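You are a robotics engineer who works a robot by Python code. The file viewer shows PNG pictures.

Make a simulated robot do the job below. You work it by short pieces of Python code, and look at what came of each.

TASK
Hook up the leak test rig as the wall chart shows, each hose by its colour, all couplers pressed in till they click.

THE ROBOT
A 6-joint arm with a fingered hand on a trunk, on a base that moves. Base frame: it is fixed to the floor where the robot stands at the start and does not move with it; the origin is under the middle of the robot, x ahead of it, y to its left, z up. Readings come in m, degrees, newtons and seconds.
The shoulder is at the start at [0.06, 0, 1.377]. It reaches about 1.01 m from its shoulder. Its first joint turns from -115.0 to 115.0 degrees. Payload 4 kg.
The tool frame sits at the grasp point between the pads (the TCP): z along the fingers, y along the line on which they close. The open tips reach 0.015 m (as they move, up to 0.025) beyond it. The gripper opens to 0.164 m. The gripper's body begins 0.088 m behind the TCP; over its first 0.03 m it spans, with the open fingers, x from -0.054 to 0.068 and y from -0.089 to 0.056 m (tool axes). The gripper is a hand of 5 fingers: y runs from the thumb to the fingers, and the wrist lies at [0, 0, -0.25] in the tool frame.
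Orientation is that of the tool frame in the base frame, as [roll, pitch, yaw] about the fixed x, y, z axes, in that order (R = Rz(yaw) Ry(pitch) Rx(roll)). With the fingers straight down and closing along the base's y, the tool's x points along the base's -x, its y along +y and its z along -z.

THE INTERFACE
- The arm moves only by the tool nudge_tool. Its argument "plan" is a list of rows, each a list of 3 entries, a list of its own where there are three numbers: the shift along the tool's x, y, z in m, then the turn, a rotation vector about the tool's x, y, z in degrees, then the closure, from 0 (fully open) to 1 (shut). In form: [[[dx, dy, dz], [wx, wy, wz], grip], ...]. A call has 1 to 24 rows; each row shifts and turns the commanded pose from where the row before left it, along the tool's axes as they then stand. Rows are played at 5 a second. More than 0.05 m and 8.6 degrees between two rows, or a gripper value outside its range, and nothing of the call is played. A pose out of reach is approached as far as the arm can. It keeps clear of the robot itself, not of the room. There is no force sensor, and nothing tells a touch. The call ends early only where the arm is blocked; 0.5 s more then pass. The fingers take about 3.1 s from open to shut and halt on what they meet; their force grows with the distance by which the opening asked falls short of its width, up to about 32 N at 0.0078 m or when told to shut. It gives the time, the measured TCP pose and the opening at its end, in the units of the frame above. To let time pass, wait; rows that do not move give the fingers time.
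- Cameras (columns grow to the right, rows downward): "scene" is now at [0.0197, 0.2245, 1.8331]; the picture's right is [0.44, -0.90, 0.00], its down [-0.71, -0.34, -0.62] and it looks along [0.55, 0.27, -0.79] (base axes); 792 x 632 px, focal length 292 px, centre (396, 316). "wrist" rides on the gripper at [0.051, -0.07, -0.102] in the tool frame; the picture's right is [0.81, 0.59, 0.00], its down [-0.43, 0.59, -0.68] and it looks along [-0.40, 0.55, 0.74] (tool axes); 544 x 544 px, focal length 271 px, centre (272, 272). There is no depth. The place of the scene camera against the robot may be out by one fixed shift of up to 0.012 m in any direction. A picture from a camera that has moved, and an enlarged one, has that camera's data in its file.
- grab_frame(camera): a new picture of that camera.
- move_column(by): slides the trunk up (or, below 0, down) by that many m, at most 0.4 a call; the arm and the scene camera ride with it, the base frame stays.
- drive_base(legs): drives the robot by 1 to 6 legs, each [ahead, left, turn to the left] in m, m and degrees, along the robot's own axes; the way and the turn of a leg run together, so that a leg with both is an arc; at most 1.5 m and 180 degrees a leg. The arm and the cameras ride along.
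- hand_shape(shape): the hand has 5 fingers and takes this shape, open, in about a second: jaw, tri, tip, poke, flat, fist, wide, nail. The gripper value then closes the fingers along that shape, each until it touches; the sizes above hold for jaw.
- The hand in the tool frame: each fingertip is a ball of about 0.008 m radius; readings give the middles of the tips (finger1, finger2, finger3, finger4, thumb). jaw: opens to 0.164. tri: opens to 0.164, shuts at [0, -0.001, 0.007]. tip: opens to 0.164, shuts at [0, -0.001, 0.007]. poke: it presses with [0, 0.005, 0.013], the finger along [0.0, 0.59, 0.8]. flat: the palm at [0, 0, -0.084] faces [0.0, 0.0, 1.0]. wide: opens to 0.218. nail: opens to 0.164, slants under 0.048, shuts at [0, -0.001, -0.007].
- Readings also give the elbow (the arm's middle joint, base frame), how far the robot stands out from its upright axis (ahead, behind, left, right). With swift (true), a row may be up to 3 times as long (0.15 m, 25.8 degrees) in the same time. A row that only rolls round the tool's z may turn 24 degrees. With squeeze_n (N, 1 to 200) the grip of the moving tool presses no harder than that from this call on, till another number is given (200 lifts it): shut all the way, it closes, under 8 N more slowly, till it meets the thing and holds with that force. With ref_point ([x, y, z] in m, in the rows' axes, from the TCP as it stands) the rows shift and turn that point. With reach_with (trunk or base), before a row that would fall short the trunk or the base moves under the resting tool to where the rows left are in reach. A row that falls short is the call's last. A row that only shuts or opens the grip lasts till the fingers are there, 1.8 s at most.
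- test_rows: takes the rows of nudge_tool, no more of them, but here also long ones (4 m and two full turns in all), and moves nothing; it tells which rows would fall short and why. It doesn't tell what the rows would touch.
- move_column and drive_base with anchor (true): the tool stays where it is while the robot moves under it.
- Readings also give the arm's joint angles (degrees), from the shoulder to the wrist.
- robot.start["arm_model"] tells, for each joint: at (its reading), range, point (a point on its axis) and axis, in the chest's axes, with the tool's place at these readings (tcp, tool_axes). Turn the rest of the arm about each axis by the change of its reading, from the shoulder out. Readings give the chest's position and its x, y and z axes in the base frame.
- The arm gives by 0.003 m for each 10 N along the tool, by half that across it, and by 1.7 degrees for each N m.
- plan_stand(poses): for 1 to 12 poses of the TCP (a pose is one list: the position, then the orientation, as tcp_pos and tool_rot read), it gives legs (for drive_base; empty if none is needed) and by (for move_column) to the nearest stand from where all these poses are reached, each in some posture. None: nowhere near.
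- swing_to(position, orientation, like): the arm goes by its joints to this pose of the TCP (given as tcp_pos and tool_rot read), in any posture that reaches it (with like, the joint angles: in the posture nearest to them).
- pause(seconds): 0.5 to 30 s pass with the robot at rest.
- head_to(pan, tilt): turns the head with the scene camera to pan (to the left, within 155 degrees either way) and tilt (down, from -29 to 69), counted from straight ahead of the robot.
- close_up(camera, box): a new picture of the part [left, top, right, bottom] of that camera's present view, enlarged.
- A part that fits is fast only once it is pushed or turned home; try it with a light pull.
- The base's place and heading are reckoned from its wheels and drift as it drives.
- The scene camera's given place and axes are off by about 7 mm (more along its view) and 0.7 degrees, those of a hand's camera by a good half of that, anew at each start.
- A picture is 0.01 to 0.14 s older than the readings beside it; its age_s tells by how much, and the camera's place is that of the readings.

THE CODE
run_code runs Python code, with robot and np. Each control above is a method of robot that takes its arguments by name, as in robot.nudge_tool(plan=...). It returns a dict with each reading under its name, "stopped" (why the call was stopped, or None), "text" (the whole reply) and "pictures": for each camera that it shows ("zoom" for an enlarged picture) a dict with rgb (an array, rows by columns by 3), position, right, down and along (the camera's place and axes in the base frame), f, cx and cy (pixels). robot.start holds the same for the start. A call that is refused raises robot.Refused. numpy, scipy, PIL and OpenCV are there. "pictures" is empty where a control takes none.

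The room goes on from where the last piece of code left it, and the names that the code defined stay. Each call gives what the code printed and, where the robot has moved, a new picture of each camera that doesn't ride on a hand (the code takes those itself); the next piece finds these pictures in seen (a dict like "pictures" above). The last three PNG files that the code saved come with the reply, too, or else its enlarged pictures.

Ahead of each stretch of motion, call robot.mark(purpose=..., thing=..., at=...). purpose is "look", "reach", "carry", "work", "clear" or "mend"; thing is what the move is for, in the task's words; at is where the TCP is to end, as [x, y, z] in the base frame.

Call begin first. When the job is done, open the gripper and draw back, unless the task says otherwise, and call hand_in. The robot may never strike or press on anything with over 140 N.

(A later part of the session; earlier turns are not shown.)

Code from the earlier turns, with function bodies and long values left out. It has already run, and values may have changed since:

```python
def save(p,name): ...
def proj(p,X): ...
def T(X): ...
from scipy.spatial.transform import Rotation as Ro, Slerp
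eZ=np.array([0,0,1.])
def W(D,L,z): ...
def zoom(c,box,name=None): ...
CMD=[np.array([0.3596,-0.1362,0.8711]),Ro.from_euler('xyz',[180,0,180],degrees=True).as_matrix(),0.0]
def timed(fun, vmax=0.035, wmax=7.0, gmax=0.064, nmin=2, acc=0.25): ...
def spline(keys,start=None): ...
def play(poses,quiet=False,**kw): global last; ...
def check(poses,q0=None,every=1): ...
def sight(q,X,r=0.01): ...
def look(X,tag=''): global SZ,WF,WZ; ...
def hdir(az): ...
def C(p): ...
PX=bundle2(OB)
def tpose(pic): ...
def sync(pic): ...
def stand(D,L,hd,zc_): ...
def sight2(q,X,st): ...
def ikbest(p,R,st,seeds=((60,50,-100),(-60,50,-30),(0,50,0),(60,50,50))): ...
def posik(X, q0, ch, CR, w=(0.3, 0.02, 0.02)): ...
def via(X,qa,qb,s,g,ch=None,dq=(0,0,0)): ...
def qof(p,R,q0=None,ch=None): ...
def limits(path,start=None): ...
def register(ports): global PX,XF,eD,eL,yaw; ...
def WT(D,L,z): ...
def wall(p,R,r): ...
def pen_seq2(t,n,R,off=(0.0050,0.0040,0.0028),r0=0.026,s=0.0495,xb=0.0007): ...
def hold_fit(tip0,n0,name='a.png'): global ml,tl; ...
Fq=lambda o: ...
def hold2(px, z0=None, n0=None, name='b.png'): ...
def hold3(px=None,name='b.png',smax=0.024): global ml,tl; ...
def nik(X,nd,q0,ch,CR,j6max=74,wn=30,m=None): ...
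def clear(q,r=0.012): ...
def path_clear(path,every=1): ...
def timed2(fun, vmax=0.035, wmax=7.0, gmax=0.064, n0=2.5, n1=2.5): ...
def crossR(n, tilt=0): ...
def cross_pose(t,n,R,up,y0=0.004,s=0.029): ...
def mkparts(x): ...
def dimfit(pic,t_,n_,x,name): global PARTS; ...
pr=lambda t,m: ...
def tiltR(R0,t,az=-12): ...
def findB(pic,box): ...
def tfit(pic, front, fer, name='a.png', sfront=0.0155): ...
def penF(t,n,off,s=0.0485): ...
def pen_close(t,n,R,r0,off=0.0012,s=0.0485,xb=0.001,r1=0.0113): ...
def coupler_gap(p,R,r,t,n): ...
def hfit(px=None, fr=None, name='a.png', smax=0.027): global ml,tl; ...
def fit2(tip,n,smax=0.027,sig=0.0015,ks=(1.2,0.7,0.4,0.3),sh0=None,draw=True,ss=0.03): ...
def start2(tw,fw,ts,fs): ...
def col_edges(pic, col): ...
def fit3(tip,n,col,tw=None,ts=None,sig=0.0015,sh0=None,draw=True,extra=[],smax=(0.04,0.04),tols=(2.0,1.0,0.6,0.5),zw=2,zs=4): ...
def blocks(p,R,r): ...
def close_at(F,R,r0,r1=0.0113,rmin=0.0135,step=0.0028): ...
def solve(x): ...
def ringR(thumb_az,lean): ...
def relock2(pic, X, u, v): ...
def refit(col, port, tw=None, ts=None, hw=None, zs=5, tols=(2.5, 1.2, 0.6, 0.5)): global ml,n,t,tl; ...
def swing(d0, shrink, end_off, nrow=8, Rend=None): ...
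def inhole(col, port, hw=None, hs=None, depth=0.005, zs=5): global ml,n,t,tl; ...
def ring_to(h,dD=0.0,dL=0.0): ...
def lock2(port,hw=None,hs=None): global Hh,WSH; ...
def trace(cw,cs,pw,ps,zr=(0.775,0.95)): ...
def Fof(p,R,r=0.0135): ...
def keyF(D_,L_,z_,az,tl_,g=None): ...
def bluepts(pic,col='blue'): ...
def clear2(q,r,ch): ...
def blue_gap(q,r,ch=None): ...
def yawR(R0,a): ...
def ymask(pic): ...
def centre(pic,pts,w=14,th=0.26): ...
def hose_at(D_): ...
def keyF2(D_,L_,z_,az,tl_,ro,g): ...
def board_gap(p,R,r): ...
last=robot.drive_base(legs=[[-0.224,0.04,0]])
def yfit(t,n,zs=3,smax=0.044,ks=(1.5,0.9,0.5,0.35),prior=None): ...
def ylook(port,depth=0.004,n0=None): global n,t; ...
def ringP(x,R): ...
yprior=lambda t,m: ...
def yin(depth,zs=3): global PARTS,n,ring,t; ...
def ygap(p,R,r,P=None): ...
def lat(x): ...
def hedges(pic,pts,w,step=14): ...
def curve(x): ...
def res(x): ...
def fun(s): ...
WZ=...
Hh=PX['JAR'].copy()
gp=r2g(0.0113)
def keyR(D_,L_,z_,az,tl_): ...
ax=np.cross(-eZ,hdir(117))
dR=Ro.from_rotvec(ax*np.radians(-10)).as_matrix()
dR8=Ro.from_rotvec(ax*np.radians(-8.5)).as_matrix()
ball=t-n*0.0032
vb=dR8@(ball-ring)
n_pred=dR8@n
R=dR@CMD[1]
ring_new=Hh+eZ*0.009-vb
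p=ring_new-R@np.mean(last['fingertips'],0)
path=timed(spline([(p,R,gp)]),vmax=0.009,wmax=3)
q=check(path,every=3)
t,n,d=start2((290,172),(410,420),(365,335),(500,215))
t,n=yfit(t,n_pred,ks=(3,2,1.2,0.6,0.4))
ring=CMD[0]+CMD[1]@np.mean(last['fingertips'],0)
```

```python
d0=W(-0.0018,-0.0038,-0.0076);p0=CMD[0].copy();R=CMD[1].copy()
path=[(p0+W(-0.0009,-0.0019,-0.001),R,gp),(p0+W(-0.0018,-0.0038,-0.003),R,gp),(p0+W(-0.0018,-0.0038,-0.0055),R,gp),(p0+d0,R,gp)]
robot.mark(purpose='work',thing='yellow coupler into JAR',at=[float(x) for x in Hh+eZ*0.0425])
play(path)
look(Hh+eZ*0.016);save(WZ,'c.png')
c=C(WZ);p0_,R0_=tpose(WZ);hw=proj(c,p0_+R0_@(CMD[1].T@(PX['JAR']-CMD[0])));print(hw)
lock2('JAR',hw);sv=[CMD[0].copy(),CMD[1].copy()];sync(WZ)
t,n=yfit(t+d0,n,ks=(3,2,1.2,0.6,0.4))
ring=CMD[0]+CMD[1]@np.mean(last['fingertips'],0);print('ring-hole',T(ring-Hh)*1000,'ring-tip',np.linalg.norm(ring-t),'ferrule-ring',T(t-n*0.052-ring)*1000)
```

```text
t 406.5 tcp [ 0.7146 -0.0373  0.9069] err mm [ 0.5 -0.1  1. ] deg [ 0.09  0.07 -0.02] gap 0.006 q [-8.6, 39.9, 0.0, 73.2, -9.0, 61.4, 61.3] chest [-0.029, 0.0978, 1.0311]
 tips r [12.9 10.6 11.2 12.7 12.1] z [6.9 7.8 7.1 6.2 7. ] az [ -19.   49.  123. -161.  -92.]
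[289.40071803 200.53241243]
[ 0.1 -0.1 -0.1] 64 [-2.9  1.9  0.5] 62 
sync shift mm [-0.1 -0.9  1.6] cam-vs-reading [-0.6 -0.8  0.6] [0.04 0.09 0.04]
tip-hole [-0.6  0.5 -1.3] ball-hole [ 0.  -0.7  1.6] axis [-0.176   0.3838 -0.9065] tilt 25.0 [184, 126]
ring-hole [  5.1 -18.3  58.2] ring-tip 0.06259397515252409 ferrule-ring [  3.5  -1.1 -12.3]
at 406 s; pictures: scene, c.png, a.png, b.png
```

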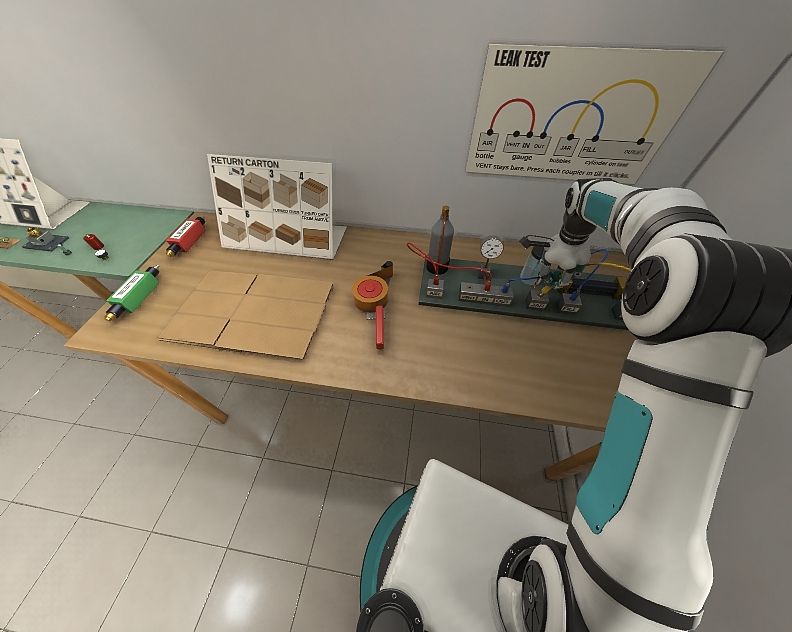

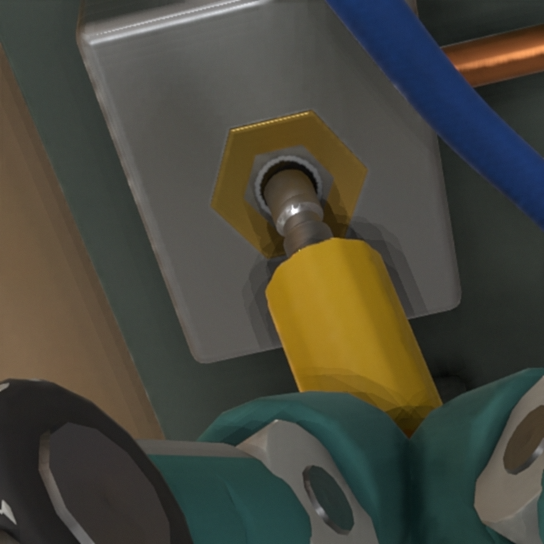

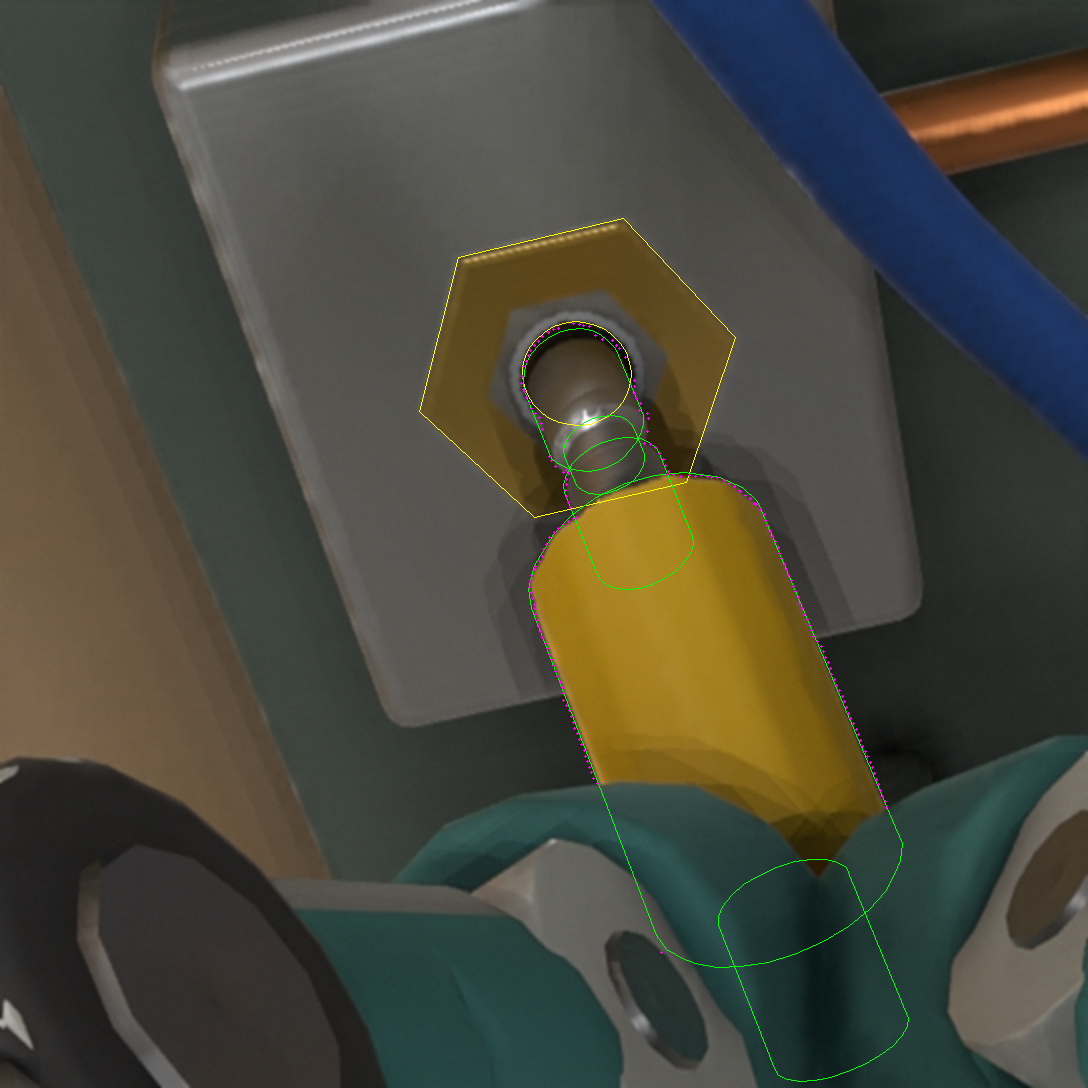

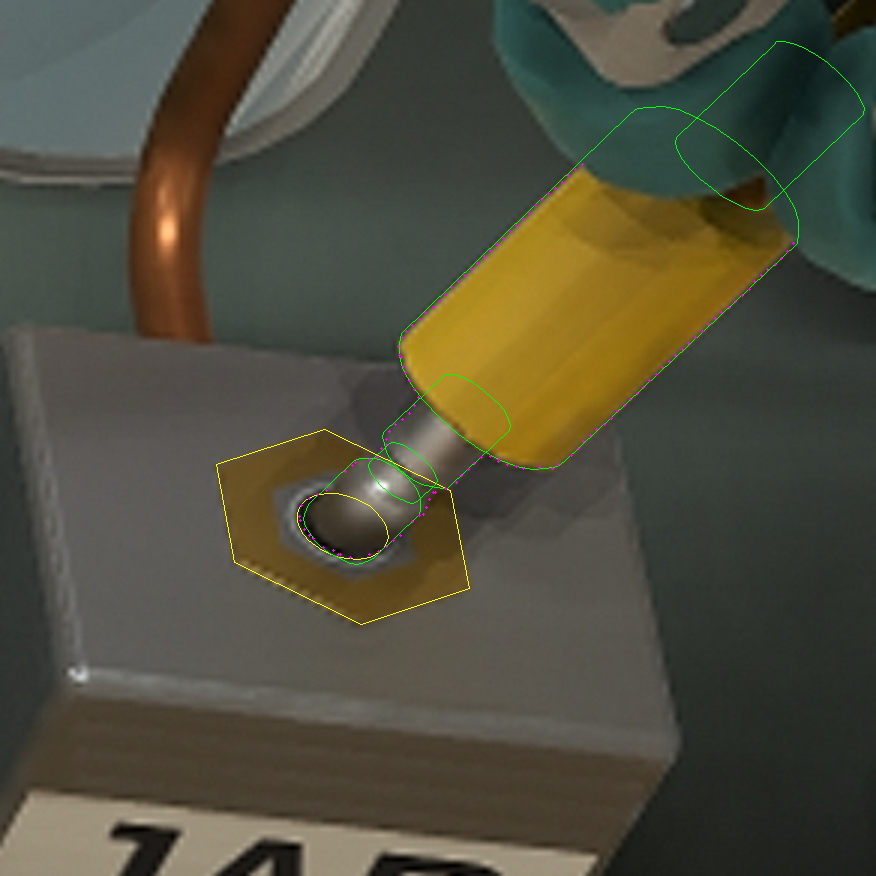

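```python
Rv=ringR(115,0)
path=swing(W(0,0.0003,-0.0012),0.004,W(-0.003,0.003,0),9,Rend=Rv)[1:]
q=check(path,every=3);print(clear(q),blue_gap(q,0.012))
if limits(path):
    play(path)
    ylook('JAR',0.004)
```

```text
radius 60.2 start angle 18.7
0 [ 0.714  -0.0378  0.9063] [-9. 40. 74. -9. 61. 61.] 0.0 0.96
3 [ 0.7116 -0.0315  0.9066] [-8. 40. 72. -6. 63. 60.] 0.0 0.96
6 [ 0.7084 -0.023   0.9064] [-8. 41. 70. -3. 66. 57.] 0.0 0.96
9 [ 0.7063 -0.0172  0.9055] [-7. 42. 69.  0. 69. 56.] 0.0 0.96
{'bottle': 182, 'gauge': 82, 'jar': 45, 'cyl': 90, 'AIR': 213, 'IN': 93, 'pipe': 26, 'back': 272, 'right': 329} 10
rows 10 0.003 1.36
t 408.8 tcp [ 0.7091 -0.0154  0.9057] err mm [2.8 1.9 0.2] deg [-0.3  -0.    0.06] gap 0.0063 q [-7.5, 42.3, 0.0, 68.6, -0.2, 68.8, 56.4] chest [-0.0292, 0.0978, 1.0311]
 tips r [12.9 11.  11.8 12.7 12.1] z [6.9 6.4 6.  6.2 7. ] az [ -19.   54.  128. -161.  -92.]
[ 0.1 -0.  -0.1] 56 [-3.2  2.   0.6] 52 
sync shift mm [0.3 1.2 2.4] cam-vs-reading [-2.5 -0.7  2.2] [-0.36 -0.15  0.01]
tip-hole [ 1.6 -1.3 -4.7] ball-hole [ 1.3 -1.  -1.5] axis [ 0.0815 -0.1099 -0.9906] tilt 7.9 [47, 74]
ring-hole [-3.   4.5 59. ]
at 409 s; pictures: scene, c.png, a.png, b.png
```

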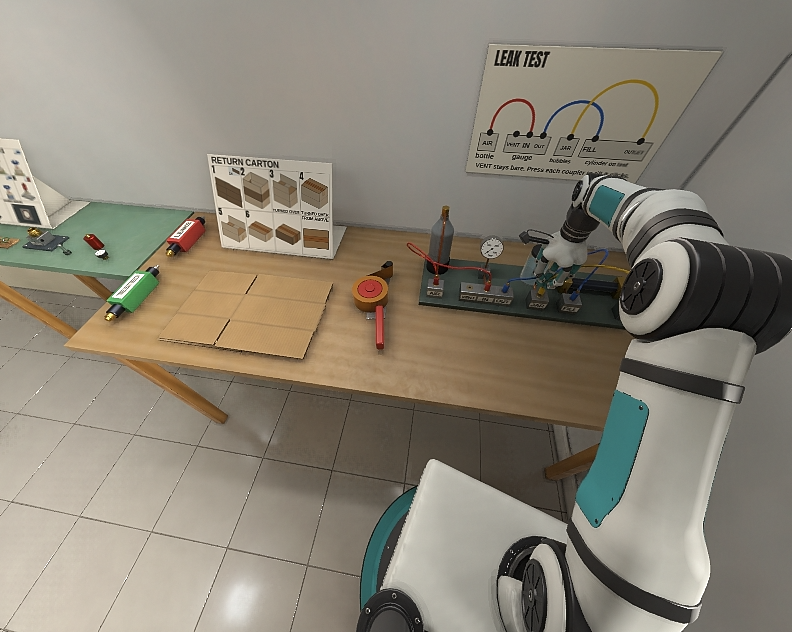

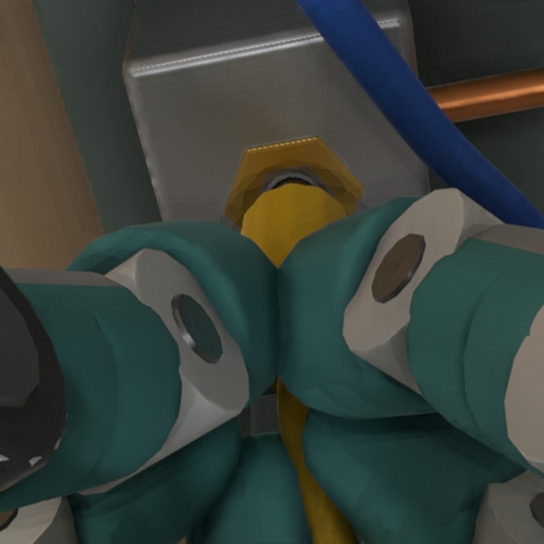

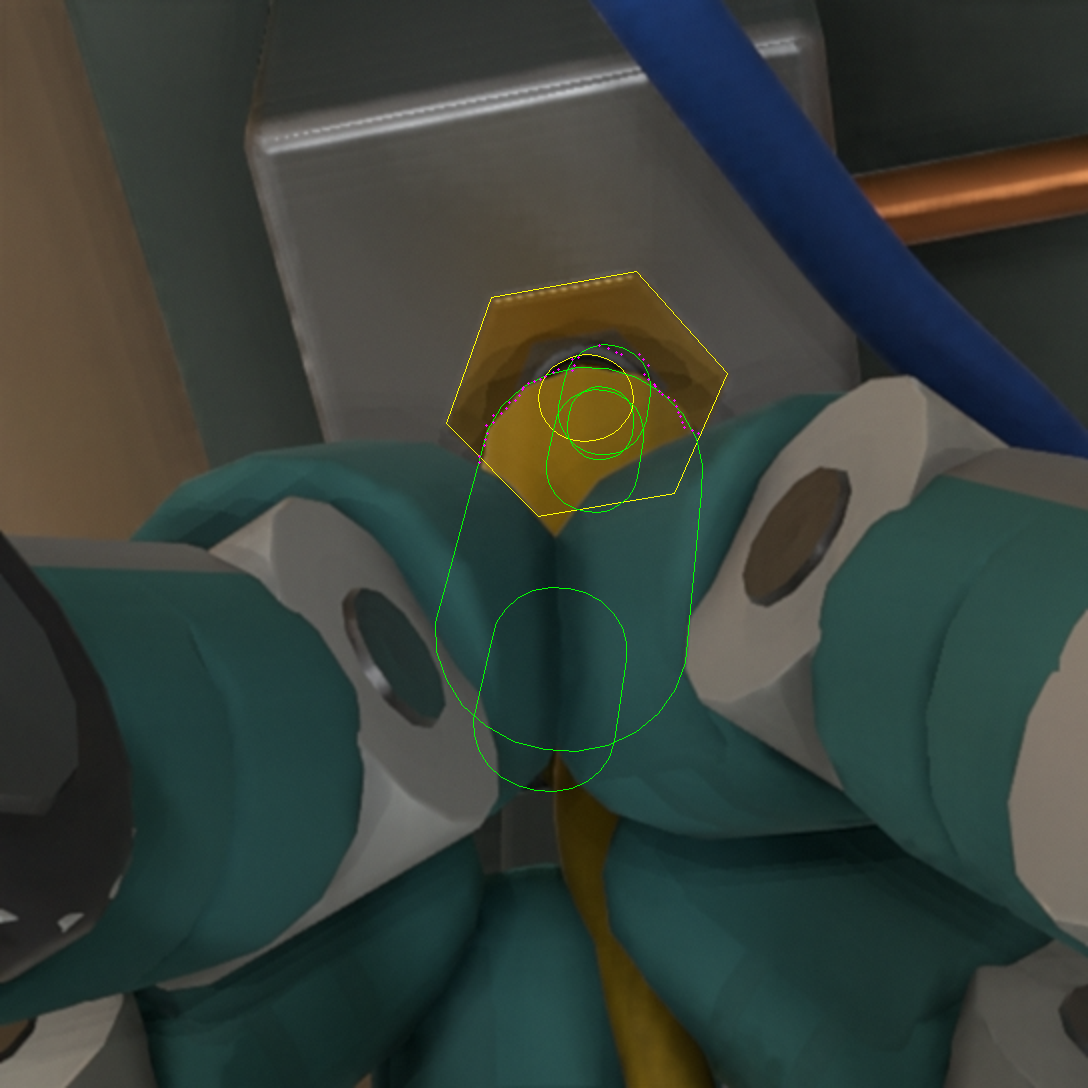

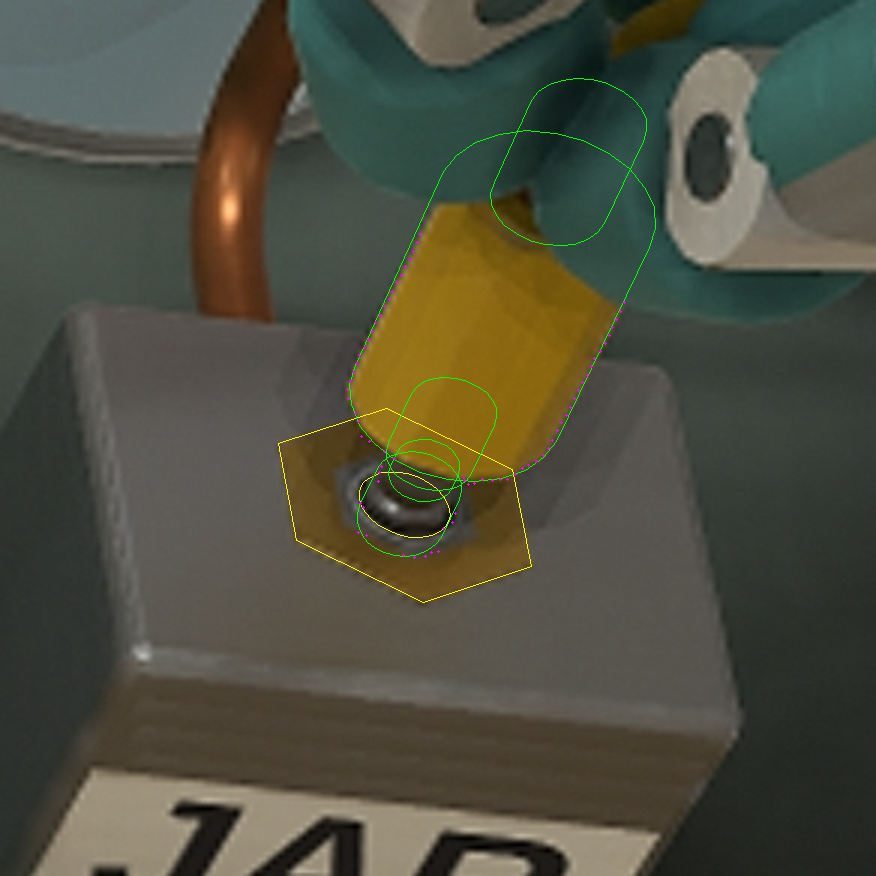

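```python
x=yin(0.006)
```

```text
depth 5.2  offset 0.0 0.1  top leans D 0.6 L 2.8 deg [41, 72] ring-hole [-3.   4.5 59. ]
at 409 s; pictures: a.png, b.png
```

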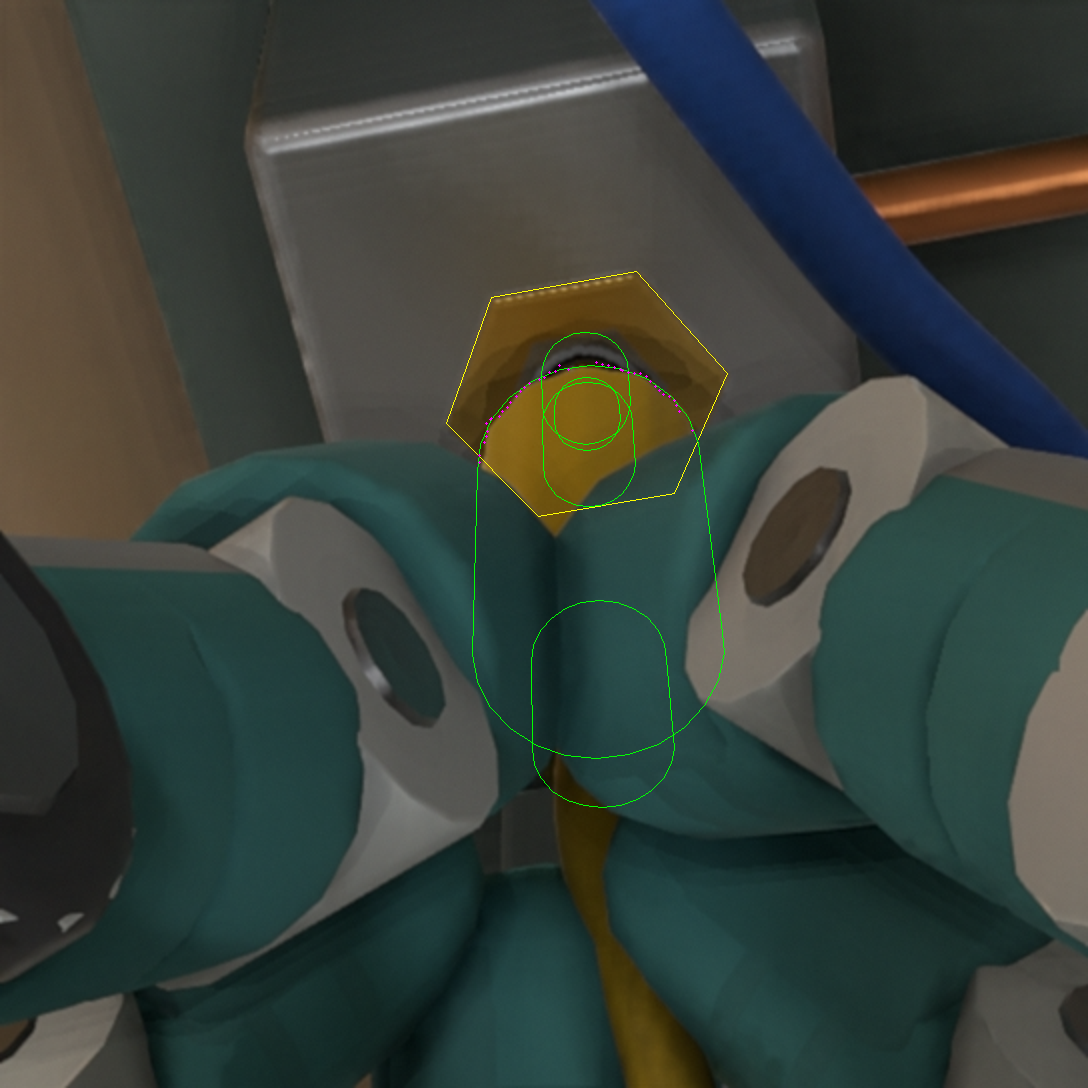

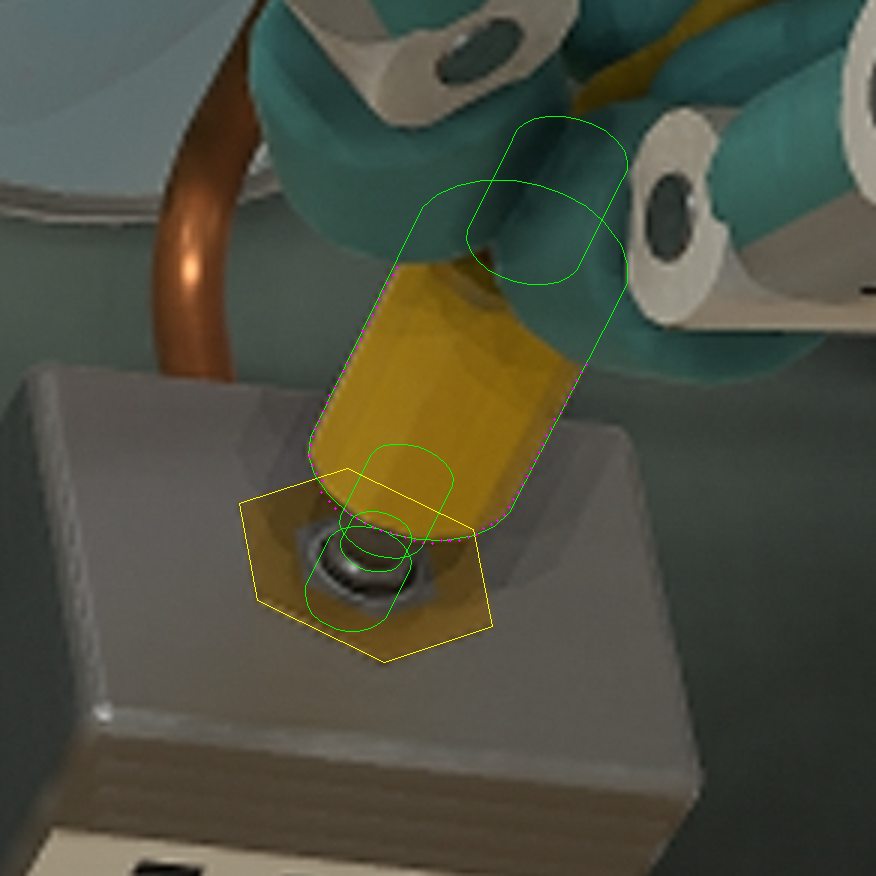

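```python
p=ring_to(0.0555,-0.0015,0.0008);R=Rv
path=timed(spline([(p,R,gp)]),vmax=0.003)+[(p,R,1.0)]
if limits(path):
    play(path,squeeze_n=20)
    look(Hh+eZ*0.016);save(WZ,'c.png')
    c=C(WZ);p0_,R0_=tpose(WZ);hw=proj(c,p0_+R0_@(CMD[1].T@(PX['JAR']-CMD[0])))
    lock2('JAR',hw);x=yin(0.007)
```

```text
rows 6 0.002 0.14
t 410.8 tcp [ 0.7111 -0.0202  0.8989] err mm [ 3.  -0.4 -5.5] deg [-0.2  -0.2   0.06] gap 0.0003 q [-7.1, 43.1, 0.0, 68.2, -0.1, 68.6, 56.0] chest [-0.0291, 0.0979, 1.031]
 tips r [10.6 12.6 13.4 10.1  7.8] z [10.7  6.9  7.5 10.2 11.2] az [  -5.   53.  119. -173.  -91.]
[ 0.1 -0.1 -0. ] 47 [-1.6  2.9  0.8] 49 
depth 9.5  offset 0.0 -0.1  top leans D 2.2 L -3.0 deg [59, 73] ring-hole [-0.4 -2.8 48.3]
at 411 s; pictures: scene, c.png, a.png, b.png
```

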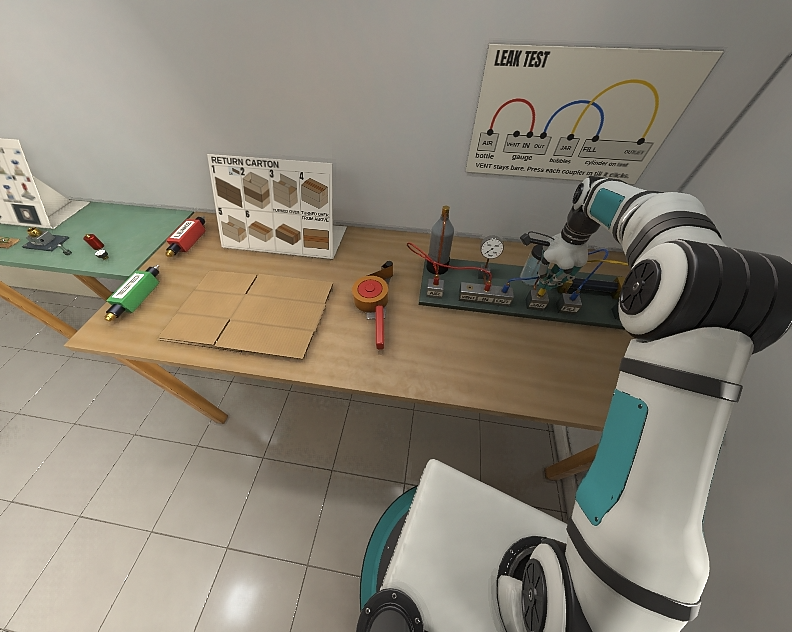

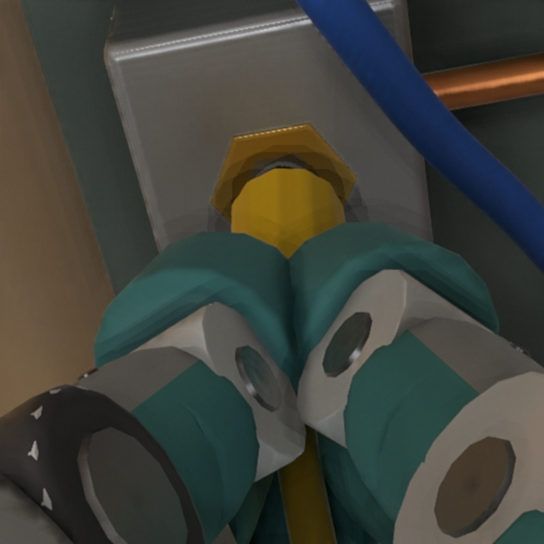

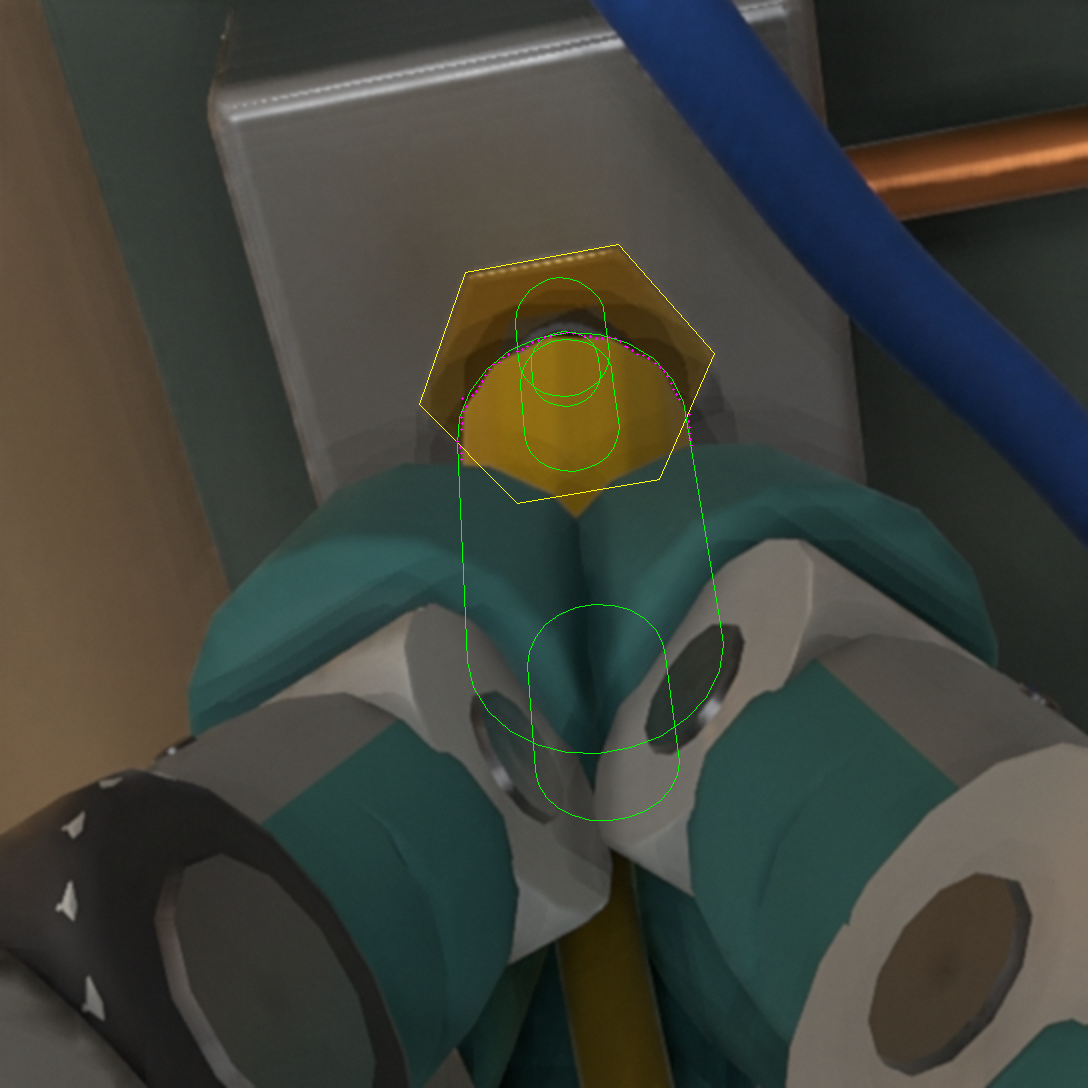

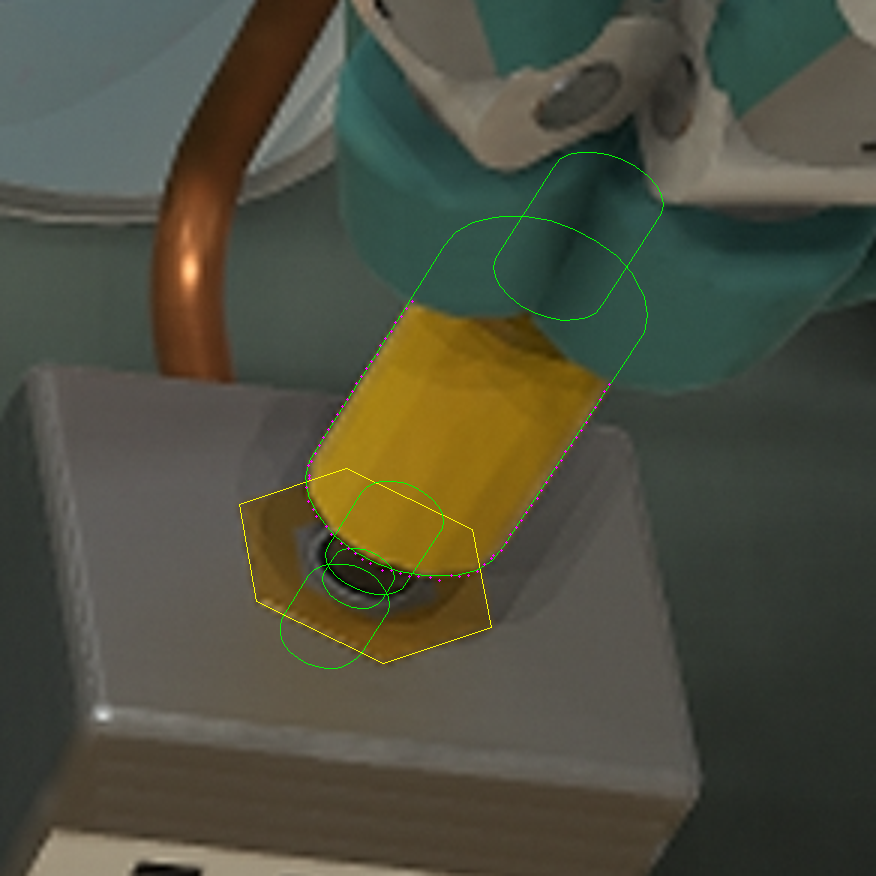

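```python
p=CMD[0]+W(-0.0013,0.0020,-0.0028)
path=timed(spline([(p,Rv,1.0)]),vmax=0.002)
if limits(path):
    play(path)
    look(Hh+eZ*0.016);save(WZ,'c.png')
    c=C(WZ);p0_,R0_=tpose(WZ);hw=proj(c,p0_+R0_@(CMD[1].T@(PX['JAR']-CMD[0])))
    lock2('JAR',(283,172));x=yin(0.011)
```

```text
rows 5 0.001 0.0
t 412.5 tcp [ 0.7095 -0.0191  0.8985] err mm [ 2.7 -1.3 -3.1] deg [-0.3  -0.1   0.06] gap 0.0003 q [-7.2, 42.9, 0.0, 68.8, -0.1, 68.2, 56.2] chest [-0.0293, 0.0978, 1.0311]
 tips r [ 8.5 10.7 10.4  8.1  7.8] z [10.8  6.9  6.9 10.1  9.5] az [  -3.   58.  123. -175.  -90.]
[ 0.1 -0.1 -0.1] 45 [-2.9  1.5  0.4] 48 
depth 9.5  offset 0.0 -0.1  top leans D 0.7 L -0.8 deg [61, 70] ring-hole [-1.8 -0.3 48.8]
at 413 s; pictures: scene, c.png, a.png, b.png
```

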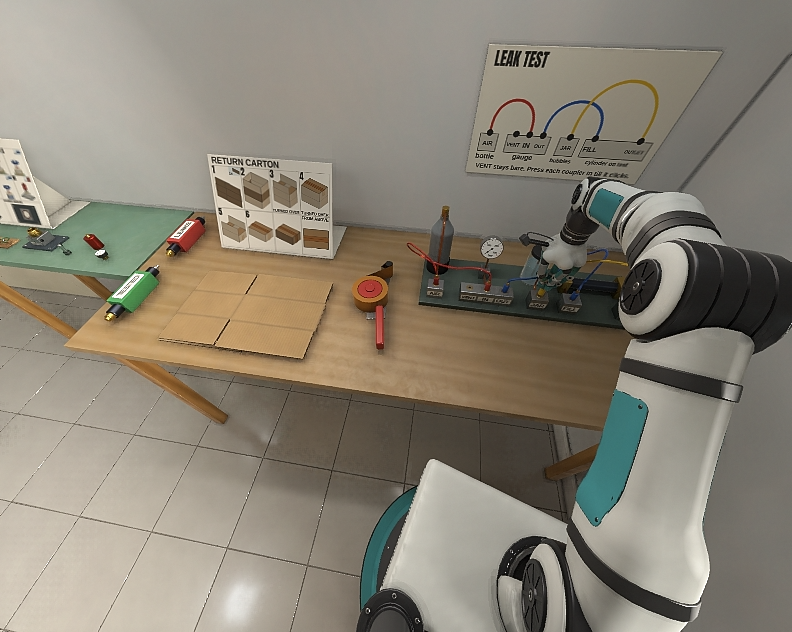

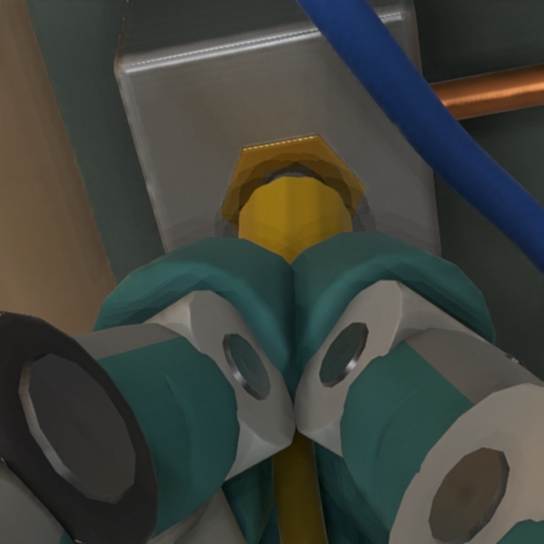

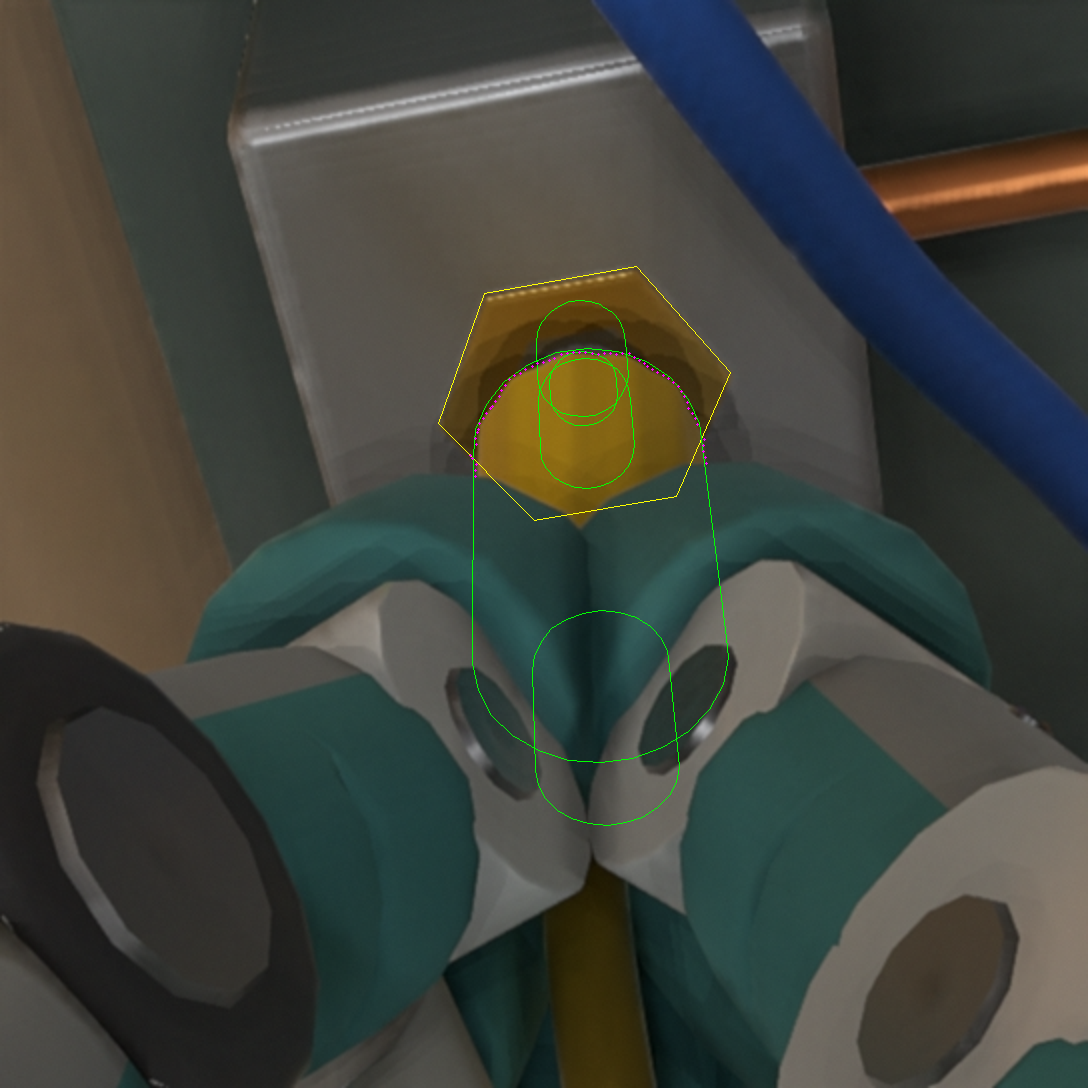

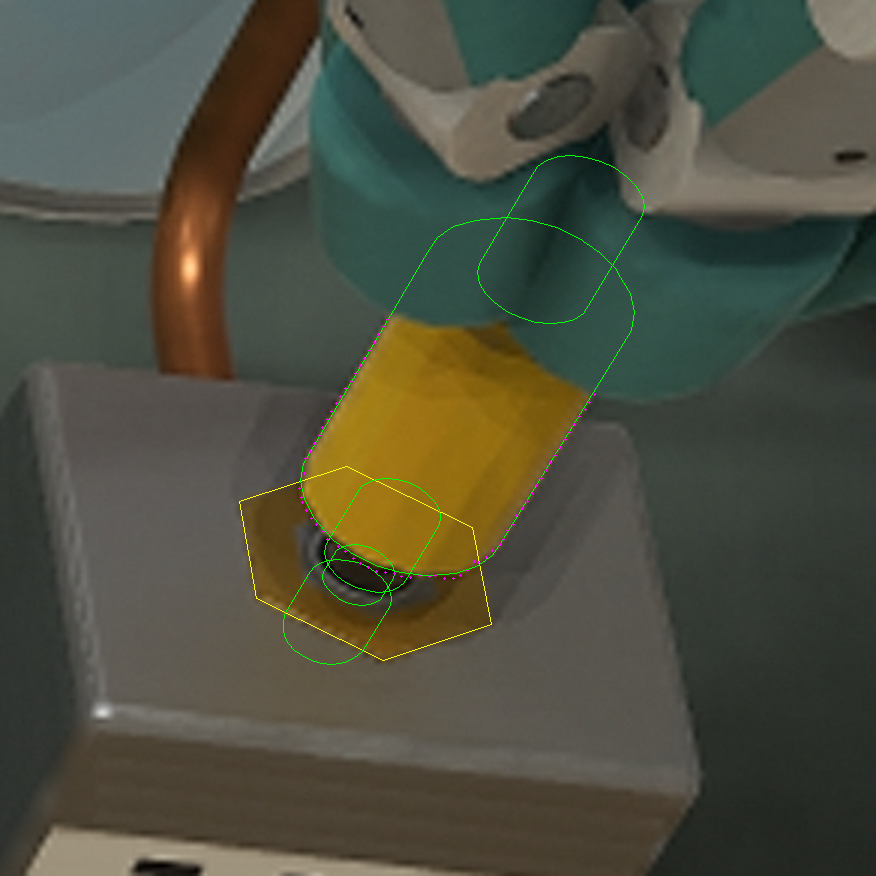

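```python
p_latch=CMD[0].copy();p=CMD[0]+W(0,0,-0.0103)
path=timed(spline([(p,Rv,1.0)]),vmax=0.0025)
if limits(path):
    robot.mark(purpose='work',thing='press the yellow coupler home in JAR',at=[float(x) for x in p])
    play(path)
    look(Hh+eZ*0.016);save(WZ,'c.png')
    c=C(WZ);p0_,R0_=tpose(WZ);hw=proj(c,Hh+W(0.0029,-0.0015,-0.0004));print(hw)
    lock2('JAR',hw);x=yin(0.015)
```

```text
rows 7 0.002 0.0
t 414.1 tcp [ 0.7106 -0.0173  0.8932] err mm [3.8 0.5 1.9] deg [0.1  0.3  0.06] gap 0.0003 q [-7.1, 43.3, 0.0, 69.1, 0.3, 67.4, 55.9] chest [-0.0297, 0.0973, 1.0306]
 tips r [ 8.5 10.7 10.4  8.1  7.8] z [10.8  6.9  6.9 10.1  9.5] az [  -3.   58.  123. -175.  -90.]
[293.88540073 212.30467612]
[ 0.1 -0.1 -0. ] 36 [-2.1 -0.   0. ] 8 
depth 14.2  offset 0.0 -0.0  top leans D -2.1 L 1.3 deg [8, 57] ring-hole [-0.3  2.2 41.2]
at 414 s; pictures: scene, c.png, a.png, b.png
```

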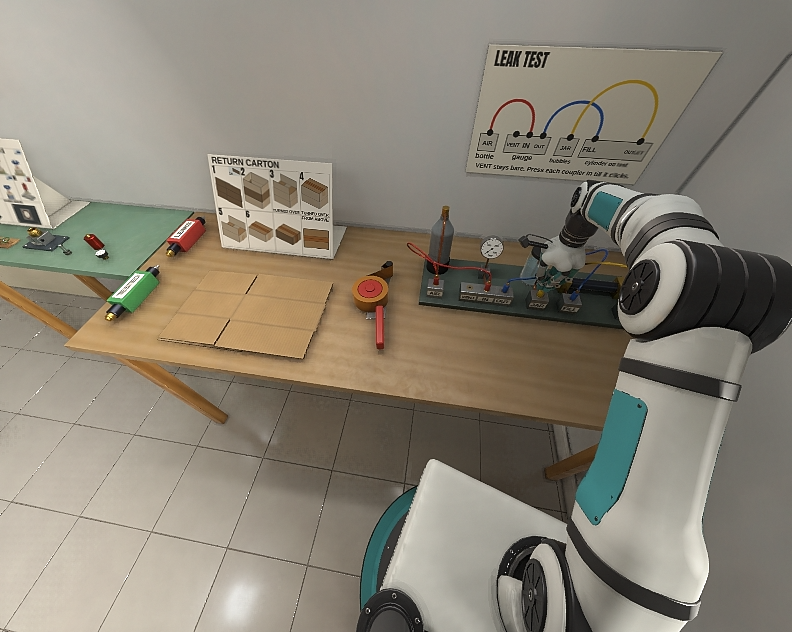

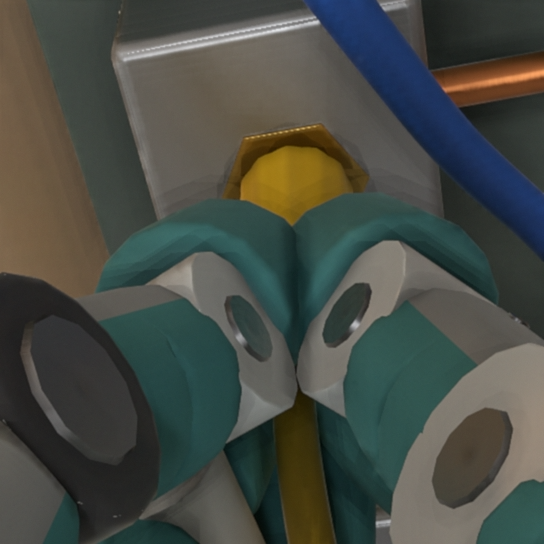

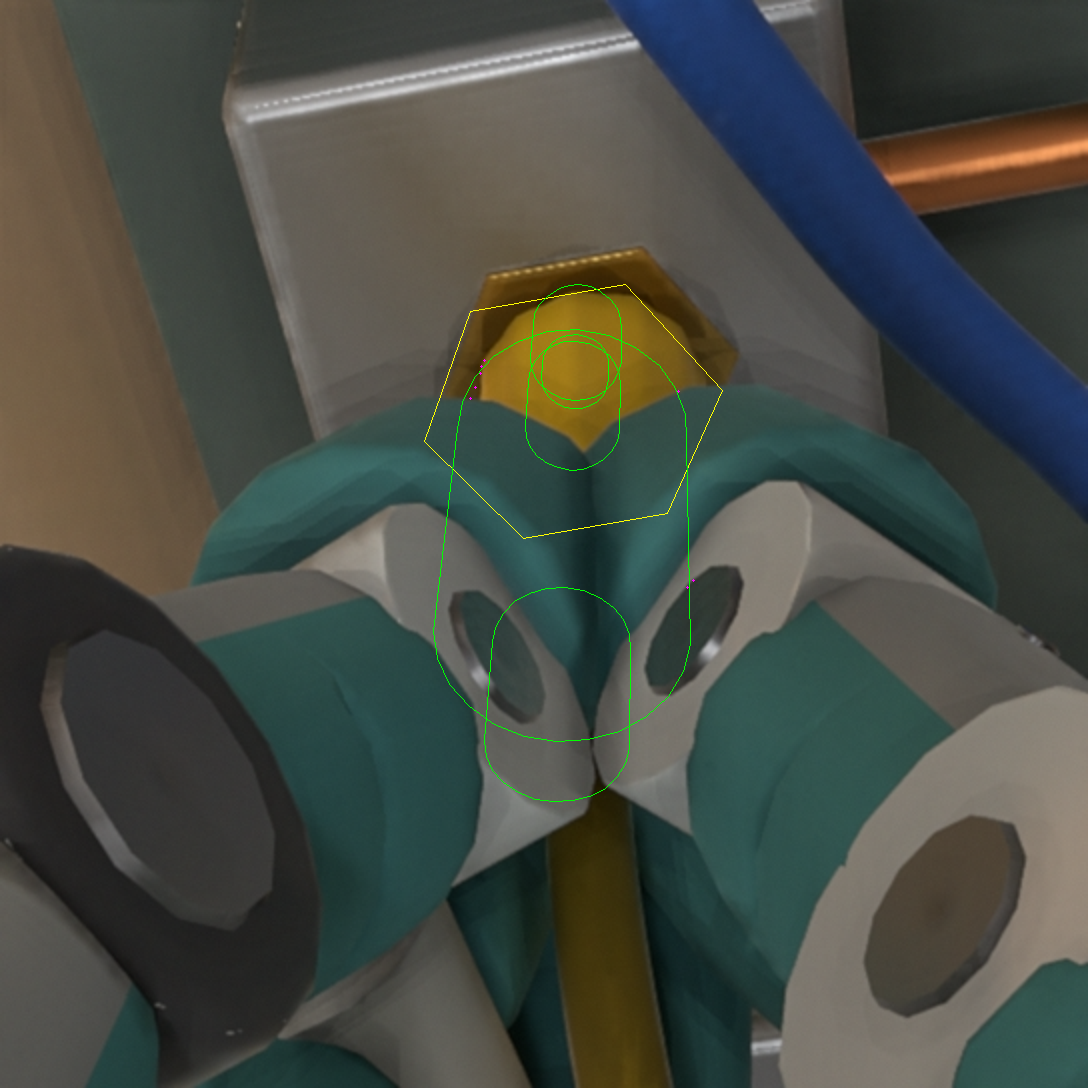

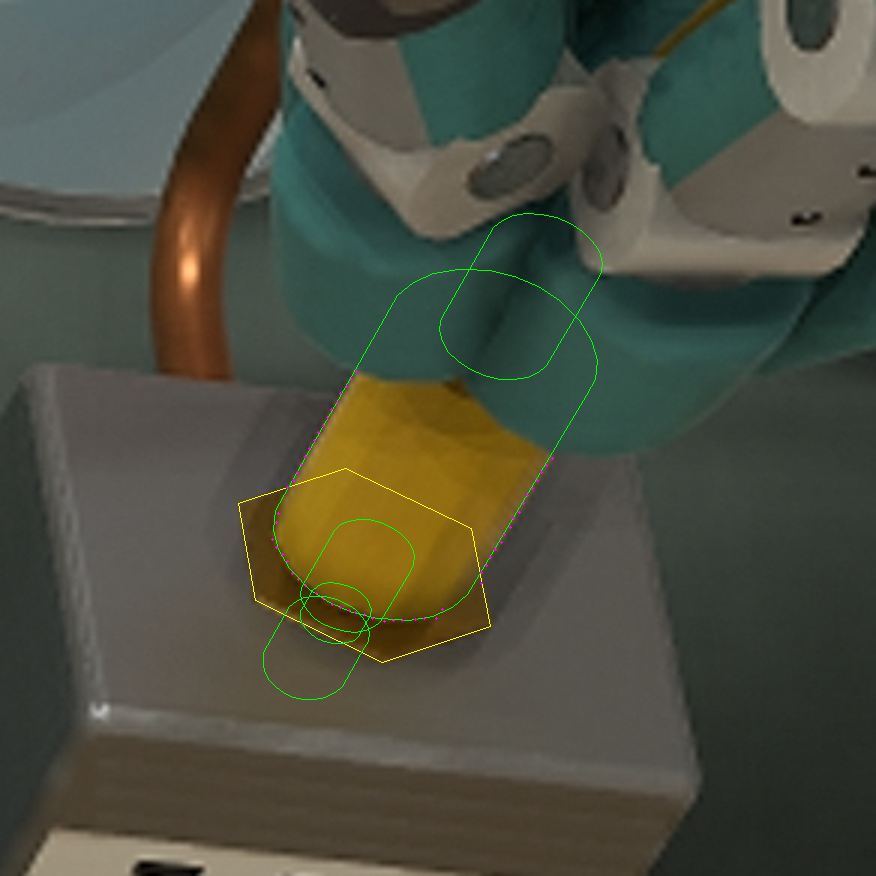

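```python
lock2('JAR',(294,187.5));x=yin(0.015)
for prt in ('OUT','FILL'):
    u,v=proj(C(seen['scene']),PX[prt]+eZ*0.012);zoom('scene',[u-33,v-26.3,u+33,v+26.3],'c.png' if prt=='FILL' else None)
```

```text
[ 0.1 -0.1 -0. ] 36 [-3.1  2.5  0.6] 31 
depth 14.6  offset 0.1 -0.1  top leans D 0.9 L -0.1 deg [53, 57] ring-hole [-1.7  0.2 42.4]
at 414 s; pictures: a.png, b.png, c.png
```

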